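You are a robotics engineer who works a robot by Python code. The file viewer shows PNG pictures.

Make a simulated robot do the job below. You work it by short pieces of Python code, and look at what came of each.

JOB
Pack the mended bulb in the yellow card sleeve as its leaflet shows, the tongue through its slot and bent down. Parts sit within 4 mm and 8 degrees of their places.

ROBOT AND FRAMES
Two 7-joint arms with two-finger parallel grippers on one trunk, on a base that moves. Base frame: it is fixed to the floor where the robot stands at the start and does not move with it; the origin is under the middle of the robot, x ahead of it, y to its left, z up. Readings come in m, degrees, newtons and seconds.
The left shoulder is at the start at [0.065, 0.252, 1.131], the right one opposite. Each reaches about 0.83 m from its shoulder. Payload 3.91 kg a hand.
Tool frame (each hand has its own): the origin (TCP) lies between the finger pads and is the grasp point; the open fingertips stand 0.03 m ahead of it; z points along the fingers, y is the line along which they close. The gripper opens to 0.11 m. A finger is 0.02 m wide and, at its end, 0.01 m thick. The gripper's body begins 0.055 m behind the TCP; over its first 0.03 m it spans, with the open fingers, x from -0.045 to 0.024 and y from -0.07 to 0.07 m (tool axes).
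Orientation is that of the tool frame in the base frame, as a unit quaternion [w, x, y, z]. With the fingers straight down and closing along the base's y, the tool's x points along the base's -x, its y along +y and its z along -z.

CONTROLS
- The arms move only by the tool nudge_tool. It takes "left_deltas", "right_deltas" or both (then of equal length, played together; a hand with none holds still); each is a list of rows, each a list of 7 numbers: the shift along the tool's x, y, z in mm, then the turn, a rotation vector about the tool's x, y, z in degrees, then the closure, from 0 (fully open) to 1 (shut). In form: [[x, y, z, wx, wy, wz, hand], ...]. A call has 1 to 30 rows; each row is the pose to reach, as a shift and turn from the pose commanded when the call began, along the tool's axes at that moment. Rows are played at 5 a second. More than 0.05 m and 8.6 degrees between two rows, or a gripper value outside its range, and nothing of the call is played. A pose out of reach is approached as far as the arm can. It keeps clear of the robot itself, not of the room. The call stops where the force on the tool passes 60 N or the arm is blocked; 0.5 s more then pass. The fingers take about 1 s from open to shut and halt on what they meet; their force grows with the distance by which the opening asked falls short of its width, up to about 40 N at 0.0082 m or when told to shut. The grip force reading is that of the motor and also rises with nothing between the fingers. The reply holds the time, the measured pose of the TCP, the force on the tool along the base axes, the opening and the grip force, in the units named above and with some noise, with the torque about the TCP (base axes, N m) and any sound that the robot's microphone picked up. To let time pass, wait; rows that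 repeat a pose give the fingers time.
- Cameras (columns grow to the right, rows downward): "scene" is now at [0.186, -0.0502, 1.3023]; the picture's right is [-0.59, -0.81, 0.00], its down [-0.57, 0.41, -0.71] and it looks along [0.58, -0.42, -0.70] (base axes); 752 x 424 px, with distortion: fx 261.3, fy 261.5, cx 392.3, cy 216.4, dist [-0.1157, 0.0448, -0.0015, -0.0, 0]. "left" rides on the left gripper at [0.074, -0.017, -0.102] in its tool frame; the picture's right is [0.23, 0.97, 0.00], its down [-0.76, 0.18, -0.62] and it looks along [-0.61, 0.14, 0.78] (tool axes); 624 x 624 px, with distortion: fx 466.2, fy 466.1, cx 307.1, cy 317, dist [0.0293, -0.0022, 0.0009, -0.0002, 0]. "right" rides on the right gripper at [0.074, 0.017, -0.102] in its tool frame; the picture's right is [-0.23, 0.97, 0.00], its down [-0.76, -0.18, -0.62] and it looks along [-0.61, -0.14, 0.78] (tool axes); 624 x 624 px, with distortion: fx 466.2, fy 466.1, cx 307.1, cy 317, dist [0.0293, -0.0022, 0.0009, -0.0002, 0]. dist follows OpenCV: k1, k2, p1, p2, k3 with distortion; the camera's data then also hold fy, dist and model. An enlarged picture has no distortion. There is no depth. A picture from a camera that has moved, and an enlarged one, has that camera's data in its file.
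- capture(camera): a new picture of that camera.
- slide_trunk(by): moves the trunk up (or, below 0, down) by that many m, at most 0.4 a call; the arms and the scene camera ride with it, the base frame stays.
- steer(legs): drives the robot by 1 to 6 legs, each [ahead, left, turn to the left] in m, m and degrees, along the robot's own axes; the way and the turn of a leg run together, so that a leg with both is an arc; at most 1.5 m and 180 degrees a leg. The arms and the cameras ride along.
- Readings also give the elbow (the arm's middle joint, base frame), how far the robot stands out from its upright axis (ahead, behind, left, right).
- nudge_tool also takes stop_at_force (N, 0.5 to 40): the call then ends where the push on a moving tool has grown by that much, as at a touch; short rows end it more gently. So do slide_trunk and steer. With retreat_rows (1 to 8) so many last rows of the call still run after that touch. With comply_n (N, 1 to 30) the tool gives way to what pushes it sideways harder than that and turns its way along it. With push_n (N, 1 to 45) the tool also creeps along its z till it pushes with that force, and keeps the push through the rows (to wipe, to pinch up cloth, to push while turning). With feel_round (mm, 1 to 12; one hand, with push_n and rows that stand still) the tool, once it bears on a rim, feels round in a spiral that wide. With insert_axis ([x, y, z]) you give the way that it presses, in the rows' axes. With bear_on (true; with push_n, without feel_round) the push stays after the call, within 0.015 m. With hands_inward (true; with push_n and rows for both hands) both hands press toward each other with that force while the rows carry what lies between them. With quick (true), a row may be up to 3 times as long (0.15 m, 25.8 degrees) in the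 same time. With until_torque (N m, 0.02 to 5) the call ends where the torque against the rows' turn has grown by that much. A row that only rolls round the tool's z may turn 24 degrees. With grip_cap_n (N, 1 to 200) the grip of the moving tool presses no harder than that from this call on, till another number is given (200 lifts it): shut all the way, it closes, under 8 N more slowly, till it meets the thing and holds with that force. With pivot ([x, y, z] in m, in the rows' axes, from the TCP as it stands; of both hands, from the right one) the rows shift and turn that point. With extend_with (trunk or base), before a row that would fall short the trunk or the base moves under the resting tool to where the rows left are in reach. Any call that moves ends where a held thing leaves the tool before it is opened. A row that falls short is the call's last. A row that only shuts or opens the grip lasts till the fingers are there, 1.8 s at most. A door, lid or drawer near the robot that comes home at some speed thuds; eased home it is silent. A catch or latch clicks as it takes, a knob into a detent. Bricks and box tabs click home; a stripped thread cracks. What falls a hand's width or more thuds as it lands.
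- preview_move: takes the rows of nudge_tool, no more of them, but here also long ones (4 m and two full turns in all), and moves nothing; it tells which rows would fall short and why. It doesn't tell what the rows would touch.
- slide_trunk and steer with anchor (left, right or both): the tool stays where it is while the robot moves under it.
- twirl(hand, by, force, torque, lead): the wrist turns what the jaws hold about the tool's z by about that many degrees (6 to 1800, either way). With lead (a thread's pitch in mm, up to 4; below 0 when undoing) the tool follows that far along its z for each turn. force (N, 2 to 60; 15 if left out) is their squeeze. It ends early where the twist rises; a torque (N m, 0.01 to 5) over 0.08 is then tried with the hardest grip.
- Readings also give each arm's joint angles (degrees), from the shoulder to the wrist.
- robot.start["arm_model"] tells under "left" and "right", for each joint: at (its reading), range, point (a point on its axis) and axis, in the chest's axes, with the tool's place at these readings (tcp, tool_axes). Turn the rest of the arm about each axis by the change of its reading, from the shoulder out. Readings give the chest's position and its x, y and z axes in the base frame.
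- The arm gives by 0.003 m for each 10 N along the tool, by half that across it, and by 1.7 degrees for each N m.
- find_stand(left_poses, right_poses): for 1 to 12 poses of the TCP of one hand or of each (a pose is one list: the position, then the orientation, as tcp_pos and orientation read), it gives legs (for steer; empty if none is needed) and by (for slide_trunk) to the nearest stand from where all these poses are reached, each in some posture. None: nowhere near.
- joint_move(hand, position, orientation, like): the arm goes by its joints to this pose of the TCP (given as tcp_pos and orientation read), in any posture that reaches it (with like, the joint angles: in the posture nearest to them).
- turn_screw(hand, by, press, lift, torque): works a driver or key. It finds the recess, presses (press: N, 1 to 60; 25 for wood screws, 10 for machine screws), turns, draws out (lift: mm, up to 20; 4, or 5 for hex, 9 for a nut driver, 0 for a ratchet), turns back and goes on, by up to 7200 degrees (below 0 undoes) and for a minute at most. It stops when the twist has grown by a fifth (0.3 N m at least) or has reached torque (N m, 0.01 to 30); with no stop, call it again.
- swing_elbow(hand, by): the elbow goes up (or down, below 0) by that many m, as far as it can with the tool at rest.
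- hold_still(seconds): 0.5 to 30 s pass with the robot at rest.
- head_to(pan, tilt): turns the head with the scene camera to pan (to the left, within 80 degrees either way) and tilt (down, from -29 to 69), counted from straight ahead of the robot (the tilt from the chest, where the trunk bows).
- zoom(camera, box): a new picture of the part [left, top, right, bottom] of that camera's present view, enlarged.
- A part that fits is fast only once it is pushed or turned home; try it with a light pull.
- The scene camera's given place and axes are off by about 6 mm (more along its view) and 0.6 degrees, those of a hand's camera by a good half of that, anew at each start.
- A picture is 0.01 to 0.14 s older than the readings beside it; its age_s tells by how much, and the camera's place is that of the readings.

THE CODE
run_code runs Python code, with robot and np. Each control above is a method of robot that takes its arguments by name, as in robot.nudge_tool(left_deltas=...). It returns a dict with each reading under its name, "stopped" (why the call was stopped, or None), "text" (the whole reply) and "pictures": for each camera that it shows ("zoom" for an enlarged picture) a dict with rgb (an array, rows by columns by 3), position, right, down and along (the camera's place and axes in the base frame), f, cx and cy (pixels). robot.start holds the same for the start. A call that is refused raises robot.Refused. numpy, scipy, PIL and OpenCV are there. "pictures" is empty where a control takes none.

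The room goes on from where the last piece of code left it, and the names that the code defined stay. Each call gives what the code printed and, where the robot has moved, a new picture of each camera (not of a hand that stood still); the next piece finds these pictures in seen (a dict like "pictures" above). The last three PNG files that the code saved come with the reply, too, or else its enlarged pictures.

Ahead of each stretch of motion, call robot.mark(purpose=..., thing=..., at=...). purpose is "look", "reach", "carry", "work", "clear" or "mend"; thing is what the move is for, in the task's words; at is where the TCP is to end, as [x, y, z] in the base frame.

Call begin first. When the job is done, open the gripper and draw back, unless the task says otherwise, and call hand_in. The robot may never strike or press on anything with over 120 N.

Request:
begin()

```text
The code runs in /workdir/runs/start0.
clock: 0.0
left_tcp_pos: [0.4285, -0.0571, 1.0888]
left_orientation: [0.0, 0.0, 1.0, 0.0]
left_contact_force: [-0.3, -0.2, 0.2]
left_moment: [-0.01, 0.0, 0.0]
left_width: 0.1096
left_finger_force: 0.0
left_joint angles: [120.8, 0.7, -68.2, 89.1, 93.4, -111.9, 89.7]
left_elbow: [0.3955, 0.2305, 1.162]
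right_tcp_pos: [0.3102, -0.3903, 1.0744]
right_orientation: [0.0, 0.001, 1.0, 0.0]
right_contact_force: [-0.5, 0.1, -0.7]
right_moment: [0.0, -0.02, -0.01]
right_width: 0.11
right_finger_force: 0.0
right_joint angles: [41.2, 137.3, -11.2, 132.9, 130.7, -66.0, 23.0]
right_elbow: [0.0391, -0.4833, 1.3751]
trunk travel left (down, up): [-0.394, 0.12]
robot x, y, heading: [0.0014, -0.0054, -0.1]
stands out: [0.482, 0.293, 0.316, 0.56]
chest position: [0.0475, 0.0001, 1.1397]
chest axes: [[0.8884, 0.0, -0.4591], [0.0, 1.0, 0.0], [0.4591, 0.0, 0.8884]]
head pan, tilt: [-35.9, 44.8]
at 0 s; pictures: scene, right, left
```

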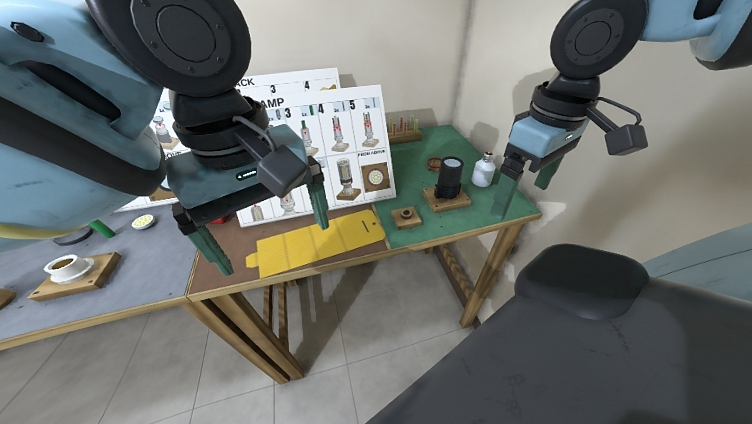

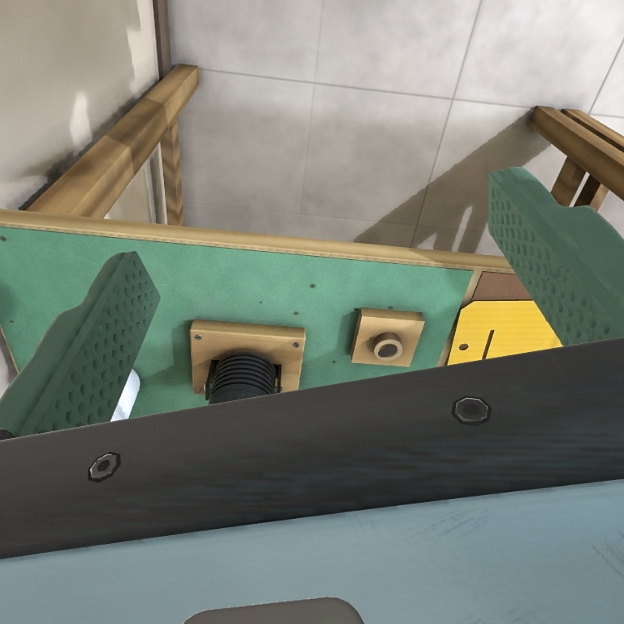

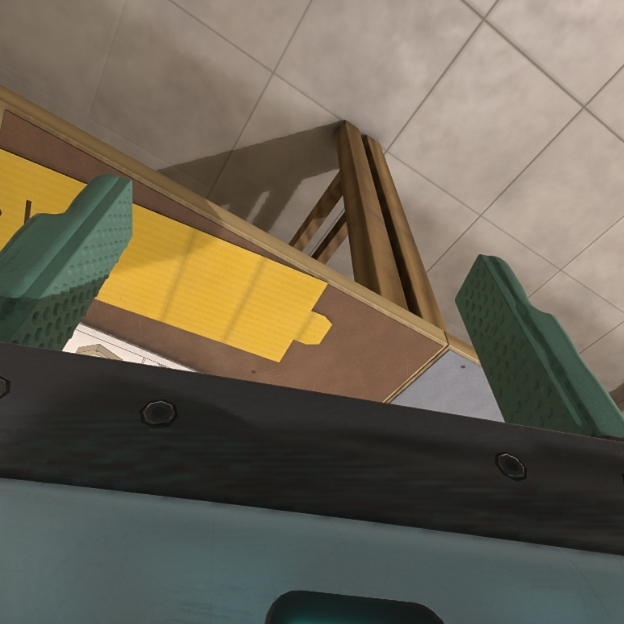

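```python
import numpy as np, cv2
from PIL import Image
print(robot.start.keys())
print(robot.start['arm_model'])
def save(p,name):
    Image.fromarray(np.asarray(p['rgb']).astype(np.uint8)).save(name)
for i,b in enumerate([[220,60,410,240],[230,190,400,290],[370,110,520,240]]):
    r=robot.zoom(camera='scene',box=b)
    p=r['pictures']['zoom']
    print(p['rgb'].shape,{k:v for k,v in p.items() if k!='rgb'})
    save(p,f'z{i}.png')
```

```text
dict_keys(['stopped', 'text', 'clock', 'left_tcp_pos', 'left_orientation', 'left_contact_force', 'left_moment', 'left_width', 'left_finger_force', 'left_joint angles', 'left_elbow', 'right_tcp_pos', 'right_orientation', 'right_contact_force', 'right_moment', 'right_width', 'right_finger_force', 'right_joint angles', 'right_elbow', 'trunk travel left (down, up)', 'robot x, y, heading', 'stands out', 'chest position', 'chest axes', 'head pan, tilt', 'pictures', 'arm_model'])
{'left': {'at': [120.75, 0.69, -68.15, 89.06, 93.36, -111.92, 89.74], 'range': [[-66.0, 170.0], [-23.0, 147.0], [-147.0, 147.0], [2.0, 144.0], [-164.0, 164.0], [-115.0, 115.0], [-172.0, 172.0]], 'point': [[0.02, 0.182, 0.0], [0.02, 0.252, 0.0], [0.1058, 0.2532, 0.051], [0.3006, 0.2282, 0.1799], [0.3101, 0.1378, 0.2279], [0.2753, -0.056, 0.2976], [0.3005, -0.056, 0.2488]], 'axis': [[0.0, -1.0, 0.0], [-0.5113, 0.0, 0.8594], [-0.8593, -0.0121, -0.5113], [0.4785, -0.3721, -0.7954], [0.1666, 0.9278, -0.3338], [-0.8887, -0.0054, -0.4584], [-0.4584, -0.0003, 0.8887]], 'slides': [False, False, False, False, False, False, False], 'tcp': [0.3624, -0.056, 0.1288], 'tool_axes': [[-0.8887, -0.0009, -0.4584], [-0.0009, 1.0, -0.0001], [0.4584, 0.0003, -0.8887]]}, 'right': {'at': [41.21, 137.3, -11.2, 132.88, 130.72, -66.0, 22.99], 'range': [[-66.0, 170.0], [-23.0, 147.0], [-147.0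, 147.0], [2.0, 144.0], [-164.0, 164.0], [-115.0, 115.0], [-172.0, 172.0]], 'point': [[0.02, -0.182, 0.0], [0.02, -0.252, 0.0], [-0.0283, -0.3197, 0.0552], [-0.1164, -0.482, 0.2004], [-0.0184, -0.4647, 0.2262], [0.1767, -0.3902, 0.2314], [0.2019, -0.3902, 0.1825]], 'axis': [[0.0, -1.0, 0.0], [-0.7523, 0.0, -0.6588], [-0.4842, -0.6781, 0.5529], [-0.2922, 0.721, 0.6284], [0.9338, 0.3568, 0.0248], [0.347, -0.9206, 0.1793], [0.4592, 0.0, -0.8883]], 'slides': [False, False, False, False, False, False, False], 'tcp': [0.2639, -0.3902, 0.0626], 'tool_axes': [[-0.8883, 0.0, -0.4592], [0.0, 1.0, 0.0], [0.4592, 0.0, -0.8883]]}}
(421, 752, 3) {'position': array([ 0.186 , -0.0502,  1.3023]), 'right': array([-0.5858, -0.8104,  0.    ]), 'down': array([-0.5706,  0.4125, -0.7101]), 'along': array([ 0.5755, -0.416 , -0.7041]), 'f': 572.6, 'cx': 558.0, 'cy': 365.9, 'age_s': 0.039}
(421, 752, 3) {'position': array([ 0.186 , -0.0502,  1.3023]), 'right': array([-0.5858, -0.8104,  0.    ]), 'down': array([-0.5706,  0.4125, -0.7101]), 'along': array([ 0.5755, -0.416 , -0.7041]), 'f': 1048.9, 'cx': 702.7, 'cy': 109.6, 'age_s': 0.039}
(421, 752, 3) {'position': array([ 0.186 , -0.0502,  1.3023]), 'right': array([-0.5858, -0.8104,  0.    ]), 'down': array([-0.5706,  0.4125, -0.7101]), 'along': array([ 0.5755, -0.416 , -0.7041]), 'f': 814.1, 'cx': 203.9, 'cy': 344.8, 'age_s': 0.039}
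at 0 s; pictures: z0.png, z1.png, z2.png
```

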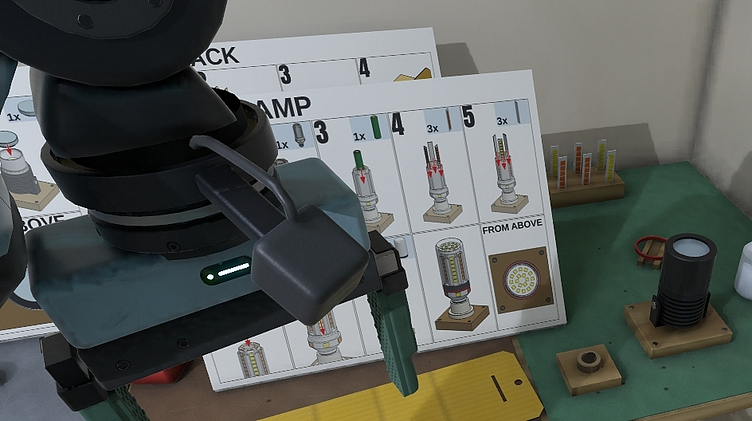

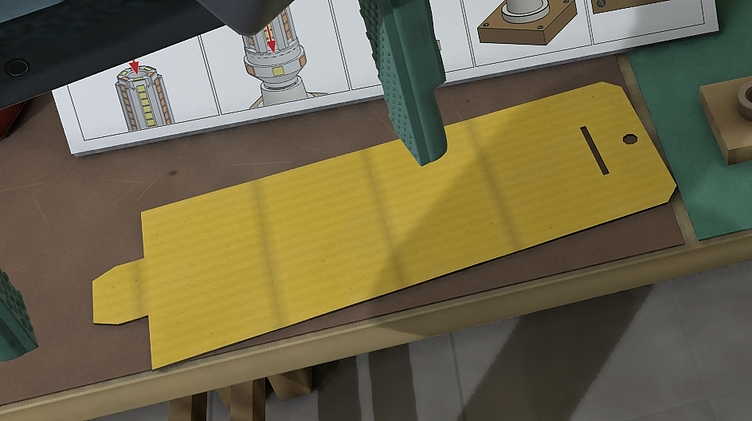

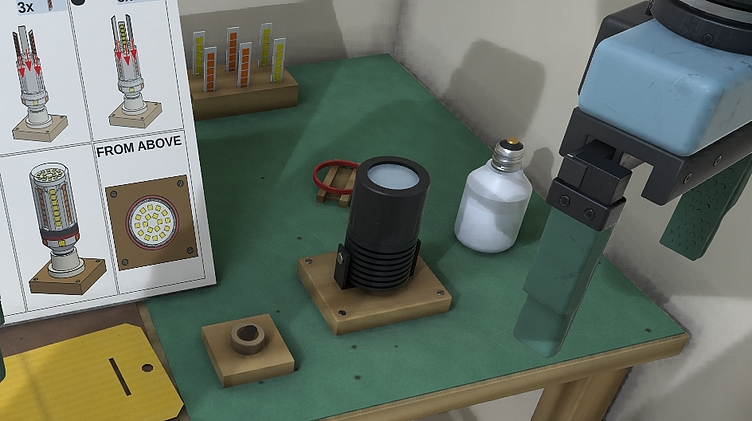

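```python
S=robot.start['pictures']
for k,p in S.items(): print(k,{a:b for a,b in p.items() if a!='rgb'})
def ray(p,u,v):
    K=np.array([[p['f'],0,p['cx']],[0,p.get('fy',p['f']),p['cy']],[0,0,1.]])
    d=np.array(p.get('dist',[0,0,0,0,0]),float) if p.get('dist',None) is not None else np.zeros(5)
    x,y=cv2.undistortPointsIter(np.array([[[u,v]]],float),K,d,None,None,(cv2.TERM_CRITERIA_COUNT|cv2.TERM_CRITERIA_EPS,100,1e-9))[0,0]
    r=np.array(p['right'])*x+np.array(p['down'])*y+np.array(p['along'])
    return np.array(p['position'],float),r/np.linalg.norm(r)
def onz(p,u,v,z):
    o,r=ray(p,u,v); return o+r*(z-o[2])/r[2]
def tri(*obs):
    A=np.zeros((3,3));b=np.zeros(3);rs=[]
    for p,u,v in obs:
        o,r=ray(p,u,v);M=np.eye(3)-np.outer(r,r);A+=M;b+=M@o;rs.append((o,M))
    X=np.linalg.solve(A,b)
    return X,[round(float(np.linalg.norm(M@(X-o))),4) for o,M in rs]
def proj(p,X):
    X=np.atleast_2d(X)-np.array(p['position'])
    c=np.stack([X@np.array(p['right']),X@np.array(p['down']),X@np.array(p['along'])],1)
    K=np.array([[p['f'],0,p['cx']],[0,p.get('fy',p['f']),p['cy']],[0,0,1.]])
    d=np.array(p.get('dist',[0,0,0,0,0]),float) if p.get('dist',None) is not None else np.zeros(5)
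    return cv2.projectPoints(c,np.zeros(3),np.zeros(3),K,d)[0][:,0]
def Z(cam,box,name=None):
    p=robot.zoom(camera=cam,box=box)['pictures']['zoom']
    if name: save(p,name)
    return p
np.set_printoptions(precision=4,suppress=True)
za=Z('left',[200,240,380,420],'a.png')
zb=Z('right',[400,240,580,420],'b.png')
zc=Z('scene',[0,160,240,330],'c.png')
```

```text
scene {'position': array([ 0.186 , -0.0502,  1.3023]), 'right': array([-0.5858, -0.8104,  0.    ]), 'down': array([-0.5706,  0.4125, -0.7101]), 'along': array([ 0.5755, -0.416 , -0.7041]), 'f': 261.3, 'cx': 392.3, 'cy': 216.4, 'fy': 261.5, 'dist': array([-0.1157,  0.0448, -0.0015, -0.    ,  0.    ]), 'model': 'radial', 'age_s': 0.039}
right {'position': array([ 0.2358, -0.3726,  1.1759]), 'right': array([ 2.269e-01,  9.739e-01, -9.000e-04]), 'down': array([ 0.7613, -0.1768,  0.6238]), 'along': array([ 0.6073, -0.1422, -0.7816]), 'f': 466.2, 'cx': 307.1, 'cy': 317.0, 'fy': 466.1, 'dist': array([ 0.0293, -0.0022,  0.0009, -0.0002,  0.    ]), 'model': 'radial', 'age_s': 0.05}
left {'position': array([ 0.354 , -0.0734,  1.1901]), 'right': array([-2.260e-01,  9.742e-01,  4.000e-04]), 'down': array([0.7619, 0.1765, 0.6232]), 'along': array([ 0.607 ,  0.1412, -0.7821]), 'f': 466.2, 'cx': 307.1, 'cy': 317.0, 'fy': 466.1, 'dist': array([ 0.0293, -0.0022,  0.0009, -0.0002,  0.    ]), 'model': 'radial', 'age_s': 0.051}
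at 0 s; pictures: a.png, b.png, c.png
```

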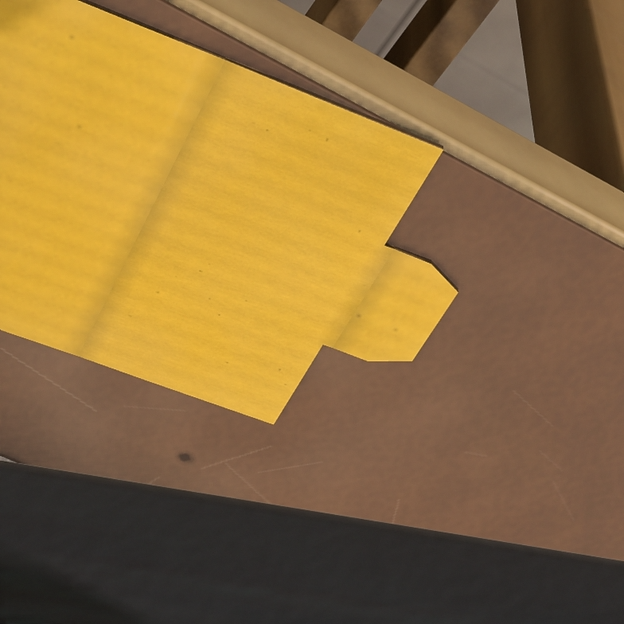

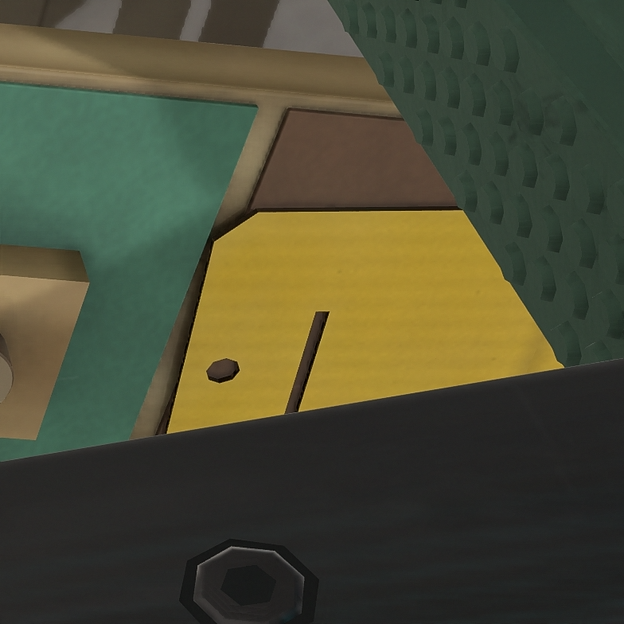

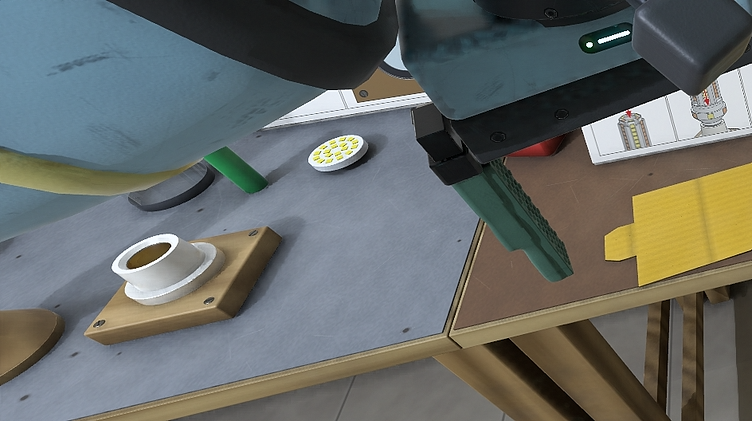

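```python
z1=Z('scene',[230,190,400,290]); z0=Z('scene',[220,60,410,240]); z2=Z('scene',[370,110,520,240])
print('front left',tri((z1,153,369),(za,444,150)))
print('back left',tri((z1,141,212),(za,274,424)))
print('tongue tip f',tri((z1,93,323),(za,458,293)))
print('tongue tip b',tri((z1,92.5,281),(za,413,361)))
print('hole',tri((z1,630,139),(zb,223,370)))
print('corner',tri((z1,669,202),(zb,257,212)))
print('corner',tri((z1,676,185),(zb,214,241)))
```

```text
front left (array([0.6213, 0.0132, 0.784 ]), [0.0021, 0.0021])
back left (array([ 0.7834, -0.0101,  0.746 ]), [0.0022, 0.0022])
tongue tip f (array([0.6867, 0.0354, 0.7692]), [0.002, 0.002])
tongue tip b (array([0.7239, 0.0289, 0.7645]), [0.0018, 0.0018])
hole (array([ 0.5955, -0.2876,  0.8097]), [0.0009, 0.0009])
corner (array([ 0.5357, -0.2772,  0.8109]), [0.0008, 0.0008])
corner (array([ 0.5449, -0.2889,  0.8097]), [0.0004, 0.0004])
at 0 s; pictures: 008_zoom.png, 009_zoom.png, 010_zoom.png
```

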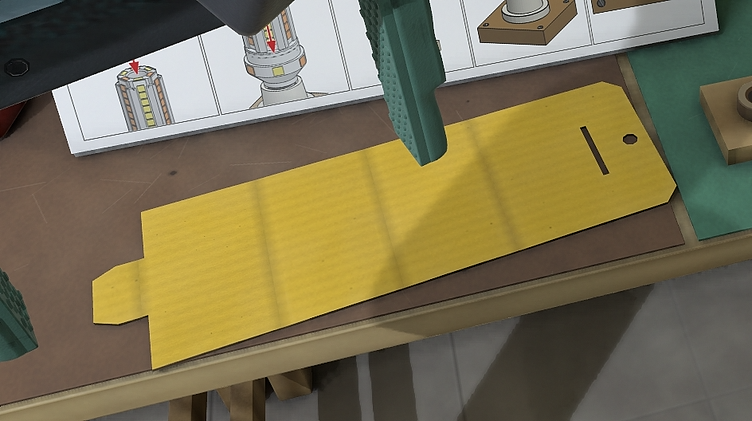

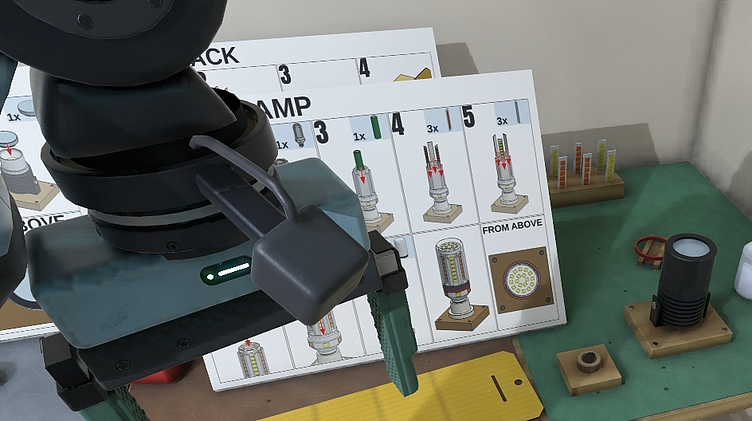

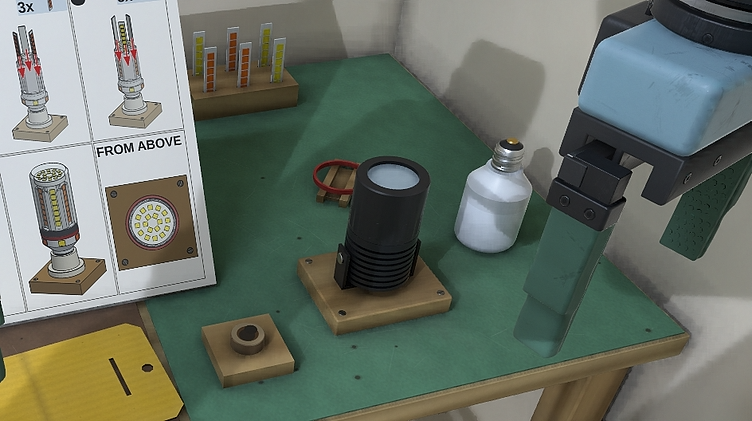

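```python
ZT=0.81
for n,uv in dict(fl=(153,369),bl=(141,212),tf=(93,323),tb=(92.5,281),trf=(148,316),trb=(144,260),c1f=(283,328),c1b=(256,180),c2f=(405,288),c2b=(364,150),c3f=(521,251),c3b=(467,120),fr=(669,202),fr2=(676,185),br2=(620,88),br=(602,82),s1=(584,127),s2=(606,174),hole=(630,139),lampbl=(75,157),lampbr=(719,30),edgeL=(0,405),edgeR=(752,233)).items():
    print(n,onz(z1,*uv,ZT))
print('left cam')
for n,uv in dict(fl=(444,150),bl=(274,424),tf=(458,293),tb=(413,361),trf=(385,245),trb=(323,345),c1f=(220,59),c1b=(84,358)).items(): print(n,onz(za,*uv,ZT))
print('bulb bottom',onz(z2,484,240,ZT), 'corner',onz(z2,690,335,ZT),onz(z2,391,55,ZT))
print('spot base',onz(z2,336,335,ZT),onz(z2,451,310,ZT),onz(z2,297,275,ZT))
print('small base',onz(z2,223,387,ZT),onz(z2,295,371,ZT))
print(ray(z0,532,69),ray(z0,434,27),ray(z0,566,323))
```

```text
fl [0.6009 0.0118 0.81  ]
bl [ 0.7165 -0.0131  0.81  ]
tf [0.6501 0.0304 0.81  ]
tb [0.68   0.0235 0.81  ]
trf [0.637  0.0045 0.81  ]
trb [ 0.6782 -0.0045  0.81  ]
c1f [ 0.5853 -0.0536  0.81  ]
c1b [ 0.7012 -0.0785  0.81  ]
c2f [ 0.5708 -0.1193  0.81  ]
c2b [ 0.6859 -0.1434  0.81  ]
c3f [ 0.5553 -0.1856  0.81  ]
c3b [ 0.6716 -0.2093  0.81  ]
fr [ 0.5354 -0.2773  0.81  ]
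fr2 [ 0.5442 -0.2886  0.81  ]
br2 [ 0.6383 -0.3077  0.81  ]
br [ 0.6505 -0.3009  0.81  ]
s1 [ 0.6208 -0.2685  0.81  ]
s2 [ 0.5774 -0.2582  0.81  ]
hole [ 0.5941 -0.287   0.81  ]
lampbl [0.788  0.0084 0.81  ]
lampbr [ 0.6476 -0.3984  0.81  ]
edgeL [0.6256 0.0822 0.81  ]
edgeR [ 0.4865 -0.3037  0.81  ]
left cam
fl [0.6029 0.0058 0.81  ]
bl [ 0.7198 -0.0208  0.81  ]
tf [0.6529 0.0233 0.81  ]
tb [0.6829 0.0167 0.81  ]
trf [ 0.6399 -0.0026  0.81  ]
trb [ 0.6827 -0.0123  0.81  ]
c1f [ 0.5877 -0.0612  0.81  ]
c1b [ 0.705  -0.0844  0.81  ]
bulb bottom [ 0.5455 -0.6512  0.81  ] corner [ 0.3506 -0.6906  0.81  ] [ 0.8885 -0.8673  0.81  ]
spot base [ 0.5309 -0.4412  0.81  ] [ 0.4944 -0.5468  0.81  ] [ 0.6126 -0.4666  0.81  ]
small base [ 0.5396 -0.325   0.81  ] [ 0.5189 -0.3843  0.81  ]
(array([ 0.186 , -0.0502,  1.3023]), array([ 0.7965, -0.5261, -0.298 ])) (array([ 0.186 , -0.0502,  1.3023]), array([ 0.8799, -0.41  , -0.2401])) (array([ 0.186 , -0.0502,  1.3023]), array([ 0.6083, -0.4569, -0.649 ]))
at 0 s; pictures: none, as the robot has not moved
```

```python
za_=Z('scene',[230,55,360,125],'a.png')
zbulb=Z('scene',[440,140,530,200],'b.png')
zc_=Z('scene',[110,80,250,230],'c.png')
```

```text
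at 0 s; pictures: a.png, b.png, c.png
```

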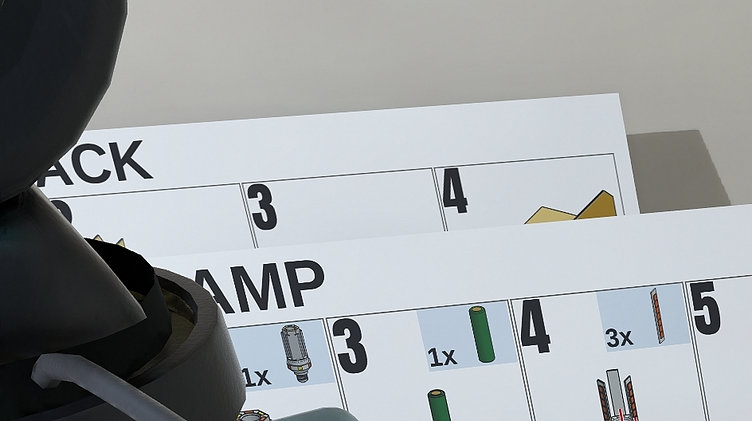

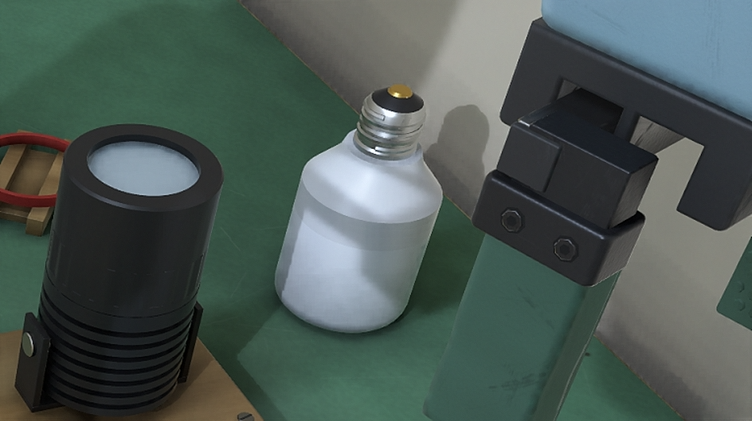

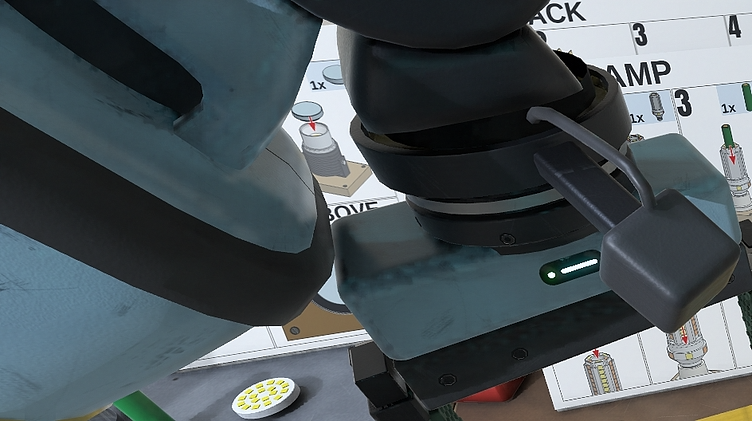

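```python
print('brown corner',tri((z1,683,244),(zb,288,109)))
print('green corner',tri((z1,697,240),(zb,258,106)))
print('wall floor',onz(S['right'],168,5,0),onz(S['right'],171,65,0),onz(S['scene'],480,322,0))
zr1=Z('right',[440,280,520,360],'a.png')
zs1=Z('scene',[350,200,410,255],'b.png')
zs2=Z('scene',[235,235,315,290],'c.png')
```

```text
brown corner (array([ 0.5066, -0.2674,  0.8061]), [0.0002, 0.0002])
green corner (array([ 0.5035, -0.2755,  0.8069]), [0.0, 0.0])
wall floor [ 0.2727 -0.6799  0.    ] [ 0.3769 -0.7194  0.    ] [ 0.3609 -0.7331  0.    ]
at 0 s; pictures: a.png, b.png, c.png
```

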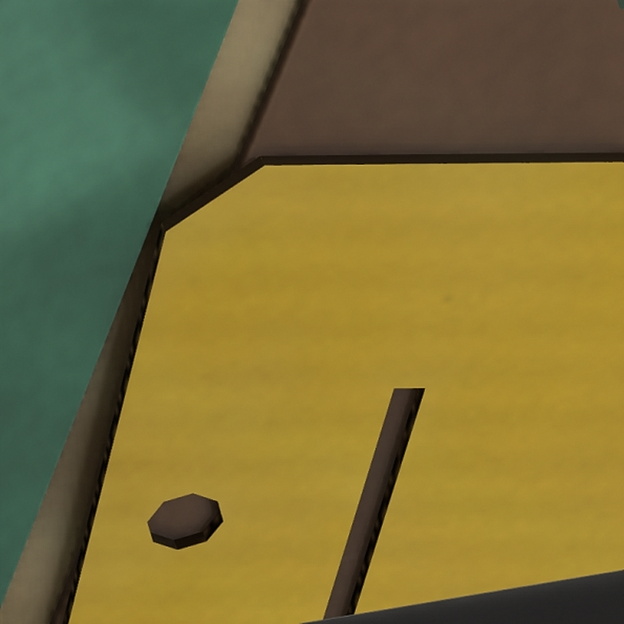

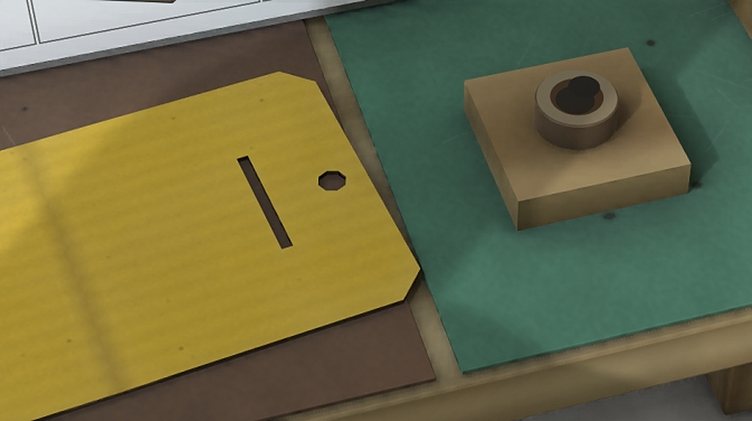

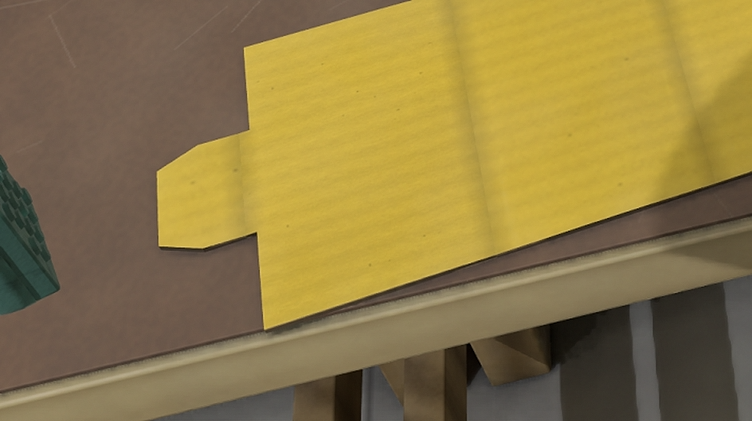

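```python
from scipy.spatial.transform import Rotation as Rot, Slerp
from scipy.optimize import least_squares
AM=robot.start['arm_model']
st=robot.start
def q2R(q): return Rot.from_quat([q[1],q[2],q[3],q[0]]).as_matrix()
def R2q(R):
    q=Rot.from_matrix(R).as_quat(); return [float(q[3]),float(q[0]),float(q[1]),float(q[2])]
def rv(axis,deg): 
    axis=np.array(axis,float); axis=axis/np.linalg.norm(axis); a=np.radians(deg)
    K=np.array([[0,-axis[2],axis[1]],[axis[2],0,-axis[0]],[-axis[1],axis[0],0]])
    return np.eye(3)+np.sin(a)*K+(1-np.cos(a))*K@K
def fk(h,q,cp,cR):
    m=AM[h];R=np.eye(3);t=np.zeros(3);pts=[]
    for i in range(7):
        p=np.array(m['point'][i]);pts.append(R@p+t)
        Ri=rv(m['axis'][i],q[i]-m['at'][i]);t=R@(p-Ri@p)+t;R=R@Ri
    P=R@np.array(m['tcp'])+t;Rt=R@np.array(m['tool_axes']).T
    return cp+cR@P,cR@Rt,[cp+cR@p for p in pts]
cp0=np.array(st['chest position']);cR0=np.array(st['chest axes']).T
for h in ['left','right']:
    P,R,pts=fk(h,st[h+'_joint angles'],cp0,cR0);print(P,R,np.array(pts))
def ik(h,P,R,q0,cp,cR,w=0.0004):
    lo=np.array(AM[h]['range'])[:,0]+1;hi=np.array(AM[h]['range'])[:,1]-1
    q0=np.clip(q0,lo+.01,hi-.01)
    def f(q):
        p,r,_=fk(h,q,cp,cR)
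        return np.r_[(p-P)*10,Rot.from_matrix(r@R.T).as_rotvec()*2,w*(q-q0)]
    s=least_squares(f,q0,bounds=(lo,hi),max_nfev=60)
    return s.x,np.linalg.norm(s.fun[:3])/10,np.degrees(np.linalg.norm(s.fun[3:6])/2)
print('third leaflet bottom',onz(zc_,180,370,.808),onz(zc_,365,338,.808),'red',onz(zc_,480,398,.808))
e1=onz(S['left'],3,110,.808);e2=onz(S['left'],443,345,.808);print(e1,e2,np.degrees(np.arctan2(*(e2-e1)[:2])))
e1=onz(S['right'],0,226,.808);e2=onz(S['right'],473,271,.808);print(e1,e2,np.degrees(np.arctan2(*(e2-e1)[:2])))
```

```text
[ 0.4284 -0.0559  1.0878] [[-1.      0.0005 -0.0003]
 [ 0.0005  1.      0.0009]
 [ 0.0003  0.0009 -1.    ]] [[ 0.0653  0.1821  1.1305]
 [ 0.0653  0.2521  1.1305]
 [ 0.1649  0.2533  1.1365]
 [ 0.3971  0.2283  1.1618]
 [ 0.4275  0.1379  1.2   ]
 [ 0.4284 -0.056   1.2777]
 [ 0.4284 -0.0559  1.2228]]
[ 0.3106 -0.3901  1.074 ] [[-1.     -0.0002 -0.0002]
 [-0.0002  1.     -0.0003]
 [ 0.0002 -0.0003 -1.    ]] [[ 0.0653 -0.1819  1.1305]
 [ 0.0653 -0.2519  1.1305]
 [ 0.0477 -0.3196  1.2017]
 [ 0.0361 -0.4819  1.3712]
 [ 0.135  -0.4646  1.3491]
 [ 0.3107 -0.39    1.264 ]
 [ 0.3106 -0.39    1.209 ]]
third leaflet bottom [1.085  0.3151 0.808 ] [1.0313 0.1538 0.808 ] red [0.8557 0.0673 0.808 ]
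[ 0.5056 -0.2766  0.808 ] [0.6551 0.1498 0.808 ] 19.317266831921152
[ 0.3634 -0.6751  0.808 ] [ 0.5031 -0.2764  0.808 ] 19.309810855230676
at 0 s; pictures: none, as the robot has not moved
```

```python
TH=np.radians(-19.3)
nn=np.array([np.cos(TH),np.sin(TH),0]);tt=np.array([-np.sin(TH),np.cos(TH),0]);zz=np.array([0,0,1.])
TB=np.stack([nn,tt,zz],1)
def W(n,t,z): return TB@np.array([n,t,z],float)
def N(p): return np.asarray(p)@TB
last=dict(robot.start)
def upd(r,show=True):
    for k,v in r.items():
        if k not in('pictures',): last[k]=v
    if show: print(r['text'])
    return r
robot.mark(purpose='reach',thing='yellow card sleeve and mended bulb',at=[float(v) for v in W(0.10+0.31,0.09-0.385,1.074)])
r=upd(robot.steer(legs=[[0.1115,0.0775,-19.2]]))
r=upd(robot.head_to(pan=-6,tilt=48),False)
print(last['head pan, tilt'])
```

```text
clock: 1.8
left_tcp_pos: [0.5101, -0.1323, 1.0875]
left_orientation: [-0.002, 0.161, 0.987, -0.001]
left_contact_force: [0.6, -0.4, -0.5]
left_moment: [0.0, -0.01, -0.01]
left_width: 0.1096
left_finger_force: 0.1
left_joint angles: [120.8, 0.7, -68.2, 89.1, 93.4, -111.9, 89.7]
left_elbow: [0.572, 0.1478, 1.1607]
right_tcp_pos: [0.2926, -0.4129, 1.0745]
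right_orientation: [0.0, 0.16, 0.987, 0.0]
right_contact_force: [0.5, 0.4, -0.3]
right_moment: [-0.01, 0.03, -0.02]
right_width: 0.11
right_finger_force: 0.1
right_joint angles: [41.2, 137.3, -11.2, 132.9, 130.7, -66.0, 23.0]
right_elbow: [0.0027, -0.4111, 1.3704]
trunk travel left (down, up): [-0.394, 0.12]
robot x, y, heading: [0.122, 0.056, -18.5]
stands out: [0.483, 0.293, 0.317, 0.56]
chest position: [0.1676, 0.0417, 1.1401]
chest axes: [[0.842, -0.2826, -0.4596], [0.318, 0.9481, -0.0004], [0.4359, -0.1459, 0.8881]]
head pan, tilt: [-35.8, 44.8]
[-6.1, 48.0]
at 3 s; pictures: scene, right, left
```

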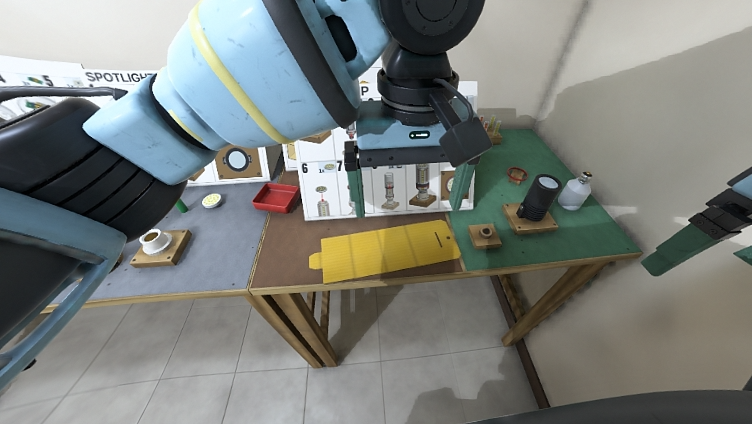

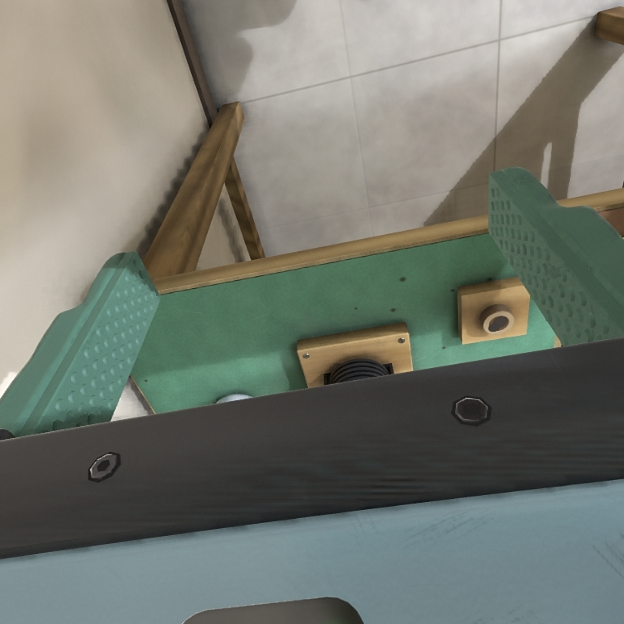

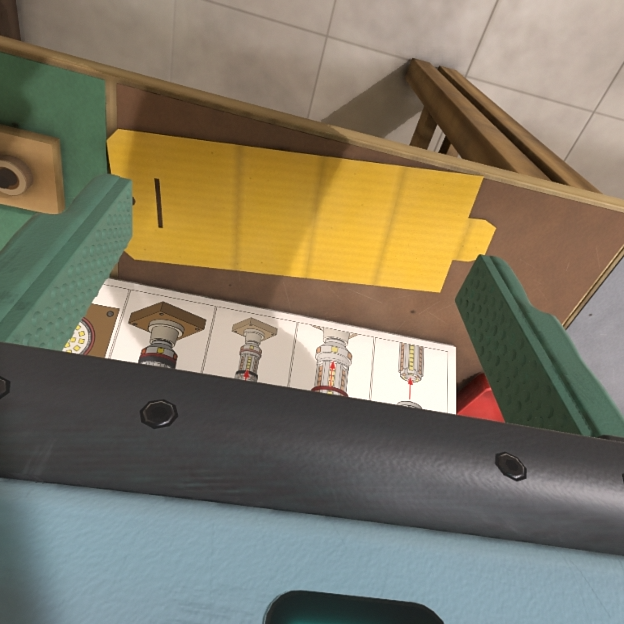

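```python
S1=dict(seen)
s1a=Z('scene',[260,110,380,190],'a.png')
l1a=Z('left',[90,90,310,310],'b.png')
l1b=Z('left',[290,110,510,330],'c.png')
s1b=Z('scene',[295,200,475,300])
s1c=Z('scene',[530,160,630,220])
```

```text
at 3 s; pictures: a.png, b.png, c.png
```

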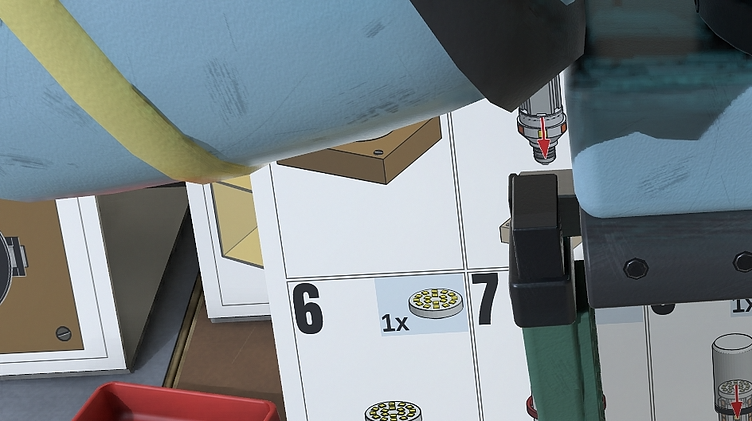

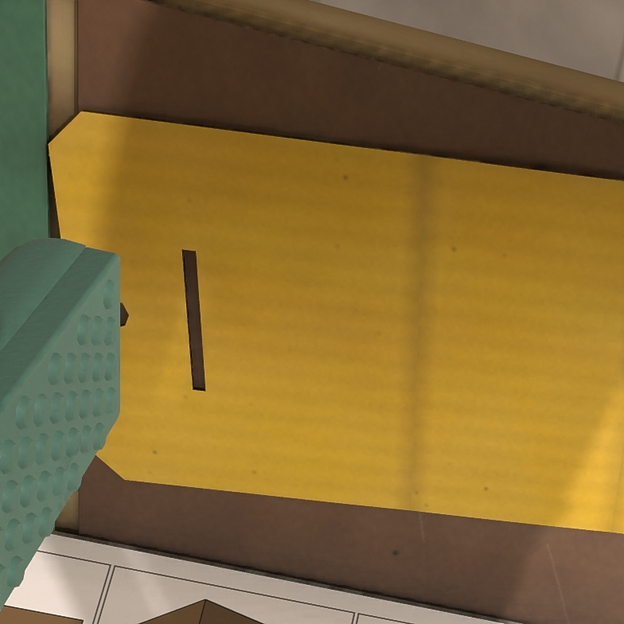

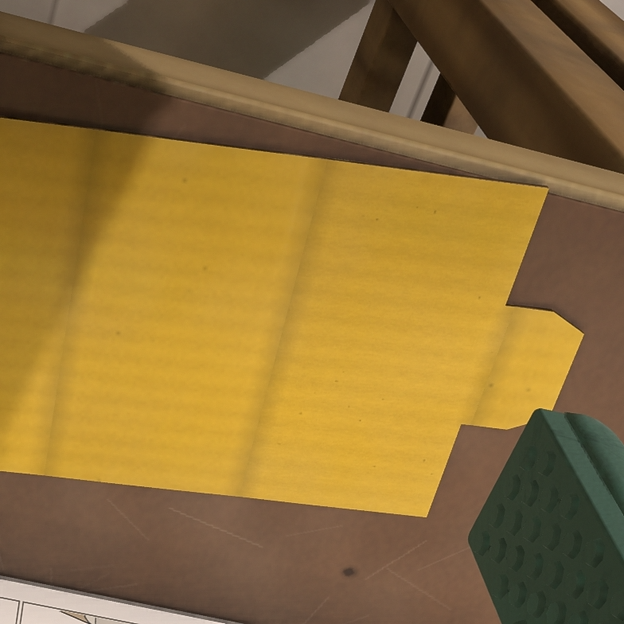

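```python
print('fl',*[N(x) if i==0 else x for i,x in enumerate(tri((za,444,150),(l1b,549,187.5)))])
print('bl',*[N(x) if i==0 else x for i,x in enumerate(tri((za,274,424),(l1b,427,517)))])
print('fr',*[N(x) if i==0 else x for i,x in enumerate(tri((zb,257,212),(l1a,81,111)))])
print('PACK bl',N(onz(s1a,211,321,.808)),'third br',N(onz(s1a,128,374,.808)),'lamp bl',N(onz(S1['left'],456,346,.81)),N(onz(S1['scene'],306,221,.81)),N(onz(S1['scene'],474,209,.81)))
ZC=0.8095
for n,(p,u,v) in dict(fl=(l1b,549,187.5),bl=(l1b,427,517),trf=(l1b,506,305),trb=(l1b,461,424),tf=(l1b,584,334),tf2=(l1b,553,311),tb2=(l1b,506,429),tcf=(l1b,515,306),tcb=(l1b,471,425),c1f=(l1b,324,160),c1b=(l1b,240,496),c2f=(l1b,96,130),c2b=(l1b,48,476),c3f=(l1a,425,156),c3b=(l1a,414,510),fr=(l1a,81,111),fr2=(l1a,49,145),br=(l1a,124,480),s1=(l1a,182,250),s2=(l1a,196,251),s3=(l1a,193,390),s4=(l1a,206,391)).items(): print(n,N(onz(p,u,v,ZC)))
def tool(zd,xd):
    z=W(*zd);z/=np.linalg.norm(z);x=W(*xd);x=x-z*(x@z);x/=np.linalg.norm(x)
    return np.stack([x,np.cross(z,x),z],1)
def azel(az,el): 
    a,e=np.radians([az,el]);return np.array([np.cos(a)*np.cos(e),np.sin(a)*np.cos(e),np.sin(e)])
def cur(h): return np.array(last[h+'_tcp_pos'],float),q2R(last[h+'_orientation'])
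def chest(): return np.array(last['chest position']),np.array(last['chest axes']).T
CAM={'left':dict(pos=[0.074,-0.017,-0.102],right=[0.226,0.974,0],down=[-0.762,0.1765,-0.623],along=[-0.607,0.141,0.782]),'right':dict(pos=[0.074,0.017,-0.102],right=[-0.226,0.974,0],down=[-0.762,-0.1765,-0.623],along=[-0.607,-0.141,0.782])}
def camat(h,P,R):
    c=CAM[h];return dict(position=P+R@c['pos'],right=R@c['right'],down=R@c['down'],along=R@c['along'],f=466.2,cx=307.1,cy=317.)
print(last['chest position'],N(S1['scene']['position']))
```

```text
fl [0.558  0.1978 0.8264] [0.0002, 0.0002]
bl [0.6724 0.2112 0.8262] [0.0002, 0.0002]
fr [ 0.5934 -0.0883  0.8187] [0.0006, 0.0006]
PACK bl [0.9526 0.3528 0.808 ] third br [0.9069 0.3915 0.808 ] lamp bl [0.7449 0.2662 0.81  ] [0.7381 0.263  0.81  ] [ 0.7392 -0.1681  0.81  ]
fl [0.5629 0.2056 0.8095]
bl [0.6826 0.22   0.8095]
trf [0.6009 0.2103 0.8095]
trb [0.6445 0.2153 0.8095]
tf [0.6042 0.239  0.8095]
tf2 [0.5993 0.2256 0.8095]
tb2 [0.6427 0.2307 0.8095]
tcf [0.6006 0.2132 0.8095]
tcb [0.6441 0.2187 0.8095]
c1f [0.5712 0.1379 0.8095]
c1b [0.69   0.1531 0.8095]
c2f [0.5788 0.071  0.8095]
c2b [0.698  0.0863 0.8095]
c3f [0.5867 0.0033 0.8095]
c3b [0.7054 0.0181 0.8095]
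fr [ 0.5975 -0.0914  0.8095]
fr2 [ 0.6093 -0.1002  0.8095]
br [ 0.717  -0.0776  0.8095]
s1 [ 0.6315 -0.0624  0.8095]
s2 [ 0.6308 -0.0583  0.8095]
s3 [ 0.6776 -0.0569  0.8095]
s4 [ 0.6769 -0.0529  0.8095]
[0.1672, 0.0416, 1.1401] [0.2958 0.0876 1.2976]
at 3 s; pictures: none, as the robot has not moved
```

```python
maskL=np.ones((624,624),np.uint8)
cv2.fillPoly(maskL,[np.array([[0,250],[90,178],[133,175],[133,240],[65,350],[505,423],[455,300],[480,253],[503,260],[560,315],[624,400],[624,624],[0,624]])],0)
def leafpts(n0,t0,t1,nu=12,nv=8,v0=0.03,v1=0.88):
    return np.array([[n0+0.143*v,t0+(t1-t0)*u,0.81+0.27*v] for u in np.linspace(0.02,.98,nu) for v in np.linspace(v0,v1,nv)])
LP=leafpts(0.95,-0.08,0.353)
OB=np.vstack([leafpts(0.95,-0.08,0.353,25,15,0,1),leafpts(0.74,-0.17,0.27,25,15,0,1),leafpts(0.907,0.39,0.82,25,15,0,1),np.array([[0.9,0.27,z] for z in np.linspace(.81,1.08,10)])])
GP=np.array([[x,y,z] for x in(-0.012,0.012) for y in(-0.068,0.068) for z in(0.03,-0.02)]+[[x,y,z] for x in(-0.045,0.024) for y in(-0.08,0,0.08) for z in(-0.055,-0.1)]+[[0.09,0,-0.1]])
def vis(P,R):
    c=camat('left',P,R);o=N(c['position'])
    m=lambda p:p[...,0]-0.74-0.53*(p[...,2]-0.81)
    s=m(o)/(m(o)-m(LP));X=o+s[:,None]*(LP-o)
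    blocked=(s>0)&(X[:,1]<0.27)&(X[:,1]>-0.17)&(X[:,2]<1.085)
    s=(0.885-o[0])/(LP[:,0]-o[0]);X=o+s[:,None]*(LP-o)
    blocked|=(s>0)&(X[:,1]<0.27)&(X[:,1]>-0.17)&(X[:,2]<1.085)
    D=LP@TB.T-c['position'];zc=D@c['along'];u=307+466*(D@c['right'])/zc;v=317+466*(D@c['down'])/zc
    ok=(zc>0)&(u>2)&(u<621)&(v>2)&(v<621)
    ok[ok]=maskL[v[ok].astype(int),u[ok].astype(int)]>0
    return (ok&~blocked).mean()
from scipy.spatial import cKDTree
KT=cKDTree(OB)
P0,R0=cur('left');cp,cR=chest();sh=fk('left',last['left_joint angles'],cp,cR)[2][1]
print(N(sh),N(P0))
rng=np.random.default_rng(0)
def score(x):
    P=W(*x[:3]);R=Rot.from_rotvec(TB@x[3:]).as_matrix()@R0
    wr=P-0.19*R[:,2];d=np.linalg.norm(wr-sh)
    cl=KT.query(N(P+GP@R.T))[0].min()
    return vis(P,R)-20*max(0,d-0.625)-10*max(0,0.05-cl)-0.05*np.linalg.norm(x[3:])-0.15*np.linalg.norm(P-P0),P,R,d,cl
res=[]
for k in range(14):
    x=np.r_[rng.uniform([0.75,0.1,1.1],[0.9,0.5,1.4]),rng.normal(size=3)*1.0+[0,-.8,0]];s=score(x)[0]
    for it in range(2500):
        y=x+rng.normal(size=6)*np.r_[[.03]*3,[.2]*3]*rng.choice([1.5,.5,.15]);sy=score(y)[0]
        if sy>s:x,s=y,sy
    s,P,R,d,cl=score(x);res.append((s,x))
    print(round(s,3),round(vis(P,R),2),N(P),'z',N(R[:,2]),'x',N(R[:,0]),round(d,3),round(cl,3),round(np.degrees(np.linalg.norm(x[3:]))))
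```

```text
[0.1586 0.3467 1.1309] [0.5248 0.0434 1.0878]
0.558 0.62 [0.6799 0.2584 1.2913] z [ 0.1623 -0.2197 -0.962 ] x [-0.9679  0.1544 -0.1985] 0.6 0.25 19
0.527 0.58 [0.6019 0.1853 1.3706] z [ 0.1174 -0.0648 -0.991 ] x [-0.9908  0.0597 -0.1213] 0.619 0.367 9
0.437 0.51 [0.6707 0.1897 1.3339] z [ 0.3282 -0.1259 -0.9362] x [-0.8896 -0.3743 -0.2616] 0.604 0.298 29
0.556 0.62 [0.5757 0.2709 1.3849] z [ 0.1155 -0.1561 -0.981 ] x [-0.9825  0.1272 -0.1359] 0.593 0.395 14
0.584 0.68 [0.6978 0.4022 1.2769] z [ 0.1161 -0.4543 -0.8832] x [-0.9606  0.1749 -0.2162] 0.621 0.28 31
0.541 0.62 [0.7896 0.2675 1.243 ] z [ 0.4001 -0.3309 -0.8547] x [-0.9164 -0.1334 -0.3773] 0.619 0.15 31
0.563 0.66 [0.6477 0.3783 1.356 ] z [ 0.1136 -0.4726 -0.8739] x [-0.9844  0.0656 -0.1634] 0.622 0.346 30
0.822 1.0 [0.8835 0.4253 1.0763] z [ 0.6607 -0.4179 -0.6235] x [ 0.3549  0.9059 -0.2311] 0.623 0.098 114
0.814 0.99 [0.8436 0.2118 1.3013] z [ 0.7216 -0.3182 -0.6148] x [ 0.2559 -0.7026  0.664 ] 0.623 0.178 129
0.812 1.0 [0.8758 0.3525 1.1958] z [ 0.6713 -0.128  -0.7301] x [0.4989 0.8065 0.3174] 0.625 0.128 133
0.583 0.68 [0.6963 0.3985 1.2845] z [ 0.1113 -0.3735 -0.9209] x [-0.919   0.3141 -0.2384] 0.624 0.282 32
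0.589 0.69 [0.7212 0.4155 1.2574] z [ 0.1695 -0.2886 -0.9423] x [-0.8608  0.4223 -0.2842] 0.624 0.257 34
0.807 1.0 [0.8589 0.34   1.2519] z [ 0.6943 -0.0977 -0.713 ] x [0.538  0.7285 0.4241] 0.624 0.161 139
0.559 0.62 [0.654  0.2647 1.3296] z [ 0.1143 -0.1675 -0.9792] x [-0.9779  0.1549 -0.1406] 0.612 0.299 16
at 3 s; pictures: none, as the robot has not moved
```

```python
from scipy.interpolate import CubicSpline
from scipy.spatial.transform import RotationSpline
CMD={h:list(cur(h))+[0.0] for h in('left','right')}
def ang(Ra,Rb): return np.degrees(np.linalg.norm(Rot.from_matrix(Ra.T@Rb).as_rotvec()))
def path(h,wps,n=None,step=0.036,astep=6.5,ease=True,start=None):
    """smooth path from commanded pose through waypoints (P,R,g)"""
    w=[tuple(start or CMD[h])]+[tuple(x) for x in wps]
    d=[max(np.linalg.norm(w[i+1][0]-w[i][0])/step,ang(w[i][1],w[i+1][1])/astep,0.3) for i in range(len(w)-1)]
    s=np.r_[0,np.cumsum(d)]
    if n is None: n=int(min(30,max(2,np.ceil(s[-1]+(1.5 if ease else 0)))))
    v=np.ones(n)
    if ease and n>=3: v[0]=v[-1]=0.45
    if ease and n>=6: v[1]=v[-2]=0.85
    u=np.minimum(np.cumsum(v)/v.sum()*s[-1],s[-1])
    cs=CubicSpline(s,np.array([x[0] for x in w]),bc_type='natural')
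    sl=Slerp(s,Rot.from_matrix(np.array([x[1] for x in w])))
    g=np.interp(u,s,[x[2] for x in w])
    return [(cs(a),sl(a).as_matrix(),float(b)) for a,b in zip(u,g)]
def rows(h,ps):
    P0,R0,_=CMD[h]
    return [[float(v) for v in np.r_[R0.T@(P-P0)*1000,np.degrees(Rot.from_matrix(R0.T@R).as_rotvec()),np.clip(g,0,1)]] for P,R,g in ps]
def brief(hs=('left','right')):
    for h in hs:
        P,R=cur(h)
        print(h,'P',N(P),'err',np.round(N(P-CMD[h][0])*1000,1),round(ang(R,CMD[h][1]),1),'z',np.round(N(R[:,2]),3),'x',np.round(N(R[:,0]),3),'F',np.round(N(last[h+'_contact_force']),1),'M',np.round(N(last[h+'_moment']),2),'w',last[h+'_width'],last[h+'_finger_force'],'q',last[h+'_joint angles'],'elb',np.round(N(last[h+'_elbow']),3))
def play(left=None,right=None,quiet=False,**kw):
    a={}
    if left is not None and right is not None:
        m=max(len(left),len(right));left=left+[left[-1]]*(m-len(left));right=right+[right[-1]]*(m-len(right))
    if left is not None:a['left_deltas']=rows('left',left)
    if right is not None:a['right_deltas']=rows('right',right)
    r=upd(robot.nudge_tool(**a,**kw),False)
    for h,ps in(('left',left),('right',right)):
        if ps is not None:
            CMD[h]=list(ps[-1])
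            if r['stopped']: CMD[h]=list(cur(h))+[ps[-1][2]]
    extra=[l for l in r['text'].split('\n') if not any(l.startswith(k) for k in('left_','right_','clock','trunk travel','robot x','stands out','chest','head pan'))]
    if not quiet or r['stopped']:
        print('t',r['clock'],'stopped:',r['stopped'],extra,'trunk',r.get('trunk travel left (down, up)'))
        brief([h for h,ps in(('left',left),('right',right)) if ps is not None])
    return r
def prev(left=None,right=None):
    a={}
    if left is not None and right is not None:
        m=max(len(left),len(right));left=left+[left[-1]]*(m-len(left));right=right+[right[-1]]*(m-len(right))
    if left is not None:a['left_deltas']=rows('left',left)
    if right is not None:a['right_deltas']=rows('right',right)
    print(robot.preview_move(**a)['text'])
def sim(h,ps,q=None,dz=0,every=3):
    cp,cR=chest();cp=cp+[0,0,dz];q=np.array(last[h+'_joint angles'] if q is None else q,float)
    for i,(P,R,g) in enumerate(ps):
        q,e,a=ik(h,P,R,q,cp,cR)
        if i%every==0 or i==len(ps)-1 or e>0.002: 
            pts=fk(h,q,cp,cR)[2];print(i,np.round(q),round(e*1000,1),round(a,1),'elb',np.round(N(pts[3]),2),'wr',np.round(N(pts[5]),2))
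    return q
def mark(p,th,P): robot.mark(purpose=p,thing=th,at=[float(v) for v in P])
Rl=tool([0.66,-0.42,-0.62],[0.355,0.906,-0.2]);Pl=W(0.875,0.425,1.085)
print(vis(Pl,Rl))
pl=path('left',[(W(0.68,0.28,1.10),Slerp([0,1],Rot.from_matrix([R0,Rl]))(0.55).as_matrix(),0),(Pl,Rl,0)])
print(len(pl),[round(KT.query(N(P+GP@R.T))[0].min(),3) for P,R,g in pl])
prev(left=pl);sim('left',pl)
```

```text
0.9791666666666666
20 [np.float64(0.289), np.float64(0.275), np.float64(0.259), np.float64(0.243), np.float64(0.227), np.float64(0.211), np.float64(0.195), np.float64(0.179), np.float64(0.164), np.float64(0.15), np.float64(0.137), np.float64(0.126), np.float64(0.117), np.float64(0.111), np.float64(0.108), np.float64(0.108), np.float64(0.112), np.float64(0.12), np.float64(0.119), np.float64(0.11)]
every row is in reach
0 [ 121.    2.  -68.   91.   93. -112.   87.] 0.0 0.0 elb [0.49 0.34 1.16] wr [0.53 0.05 1.28]
3 [ 122.   13.  -69.   98.   87. -112.   65.] 0.0 0.0 elb [0.49 0.4  1.17] wr [0.53 0.12 1.28]
6 [ 122.   25.  -70.  103.   79. -107.   40.] 0.0 0.0 elb [0.47 0.47 1.17] wr [0.55 0.19 1.28]
9 [120.  36. -70. 104.  72. -96.  13.] 0.0 0.0 elb [0.44 0.52 1.16] wr [0.57 0.27 1.27]
12 [118.  43. -70.  97.  69. -81. -16.] 0.0 0.0 elb [0.42 0.56 1.14] wr [0.61 0.34 1.25]
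15 [114.  44. -68.  81.  75. -66. -50.] 0.0 0.0 elb [0.41 0.56 1.13] wr [0.67 0.42 1.23]
18 [113.  36. -61.  52.  88. -60. -94.] 0.0 0.0 elb [0.44 0.52 1.12] wr [0.74 0.49 1.21]
19 [ 113.   33.  -60.   44.   90.  -60. -103.] 0.0 0.0 elb [0.45 0.51 1.13] wr [0.75 0.5  1.2 ]
at 3 s; pictures: scene
```

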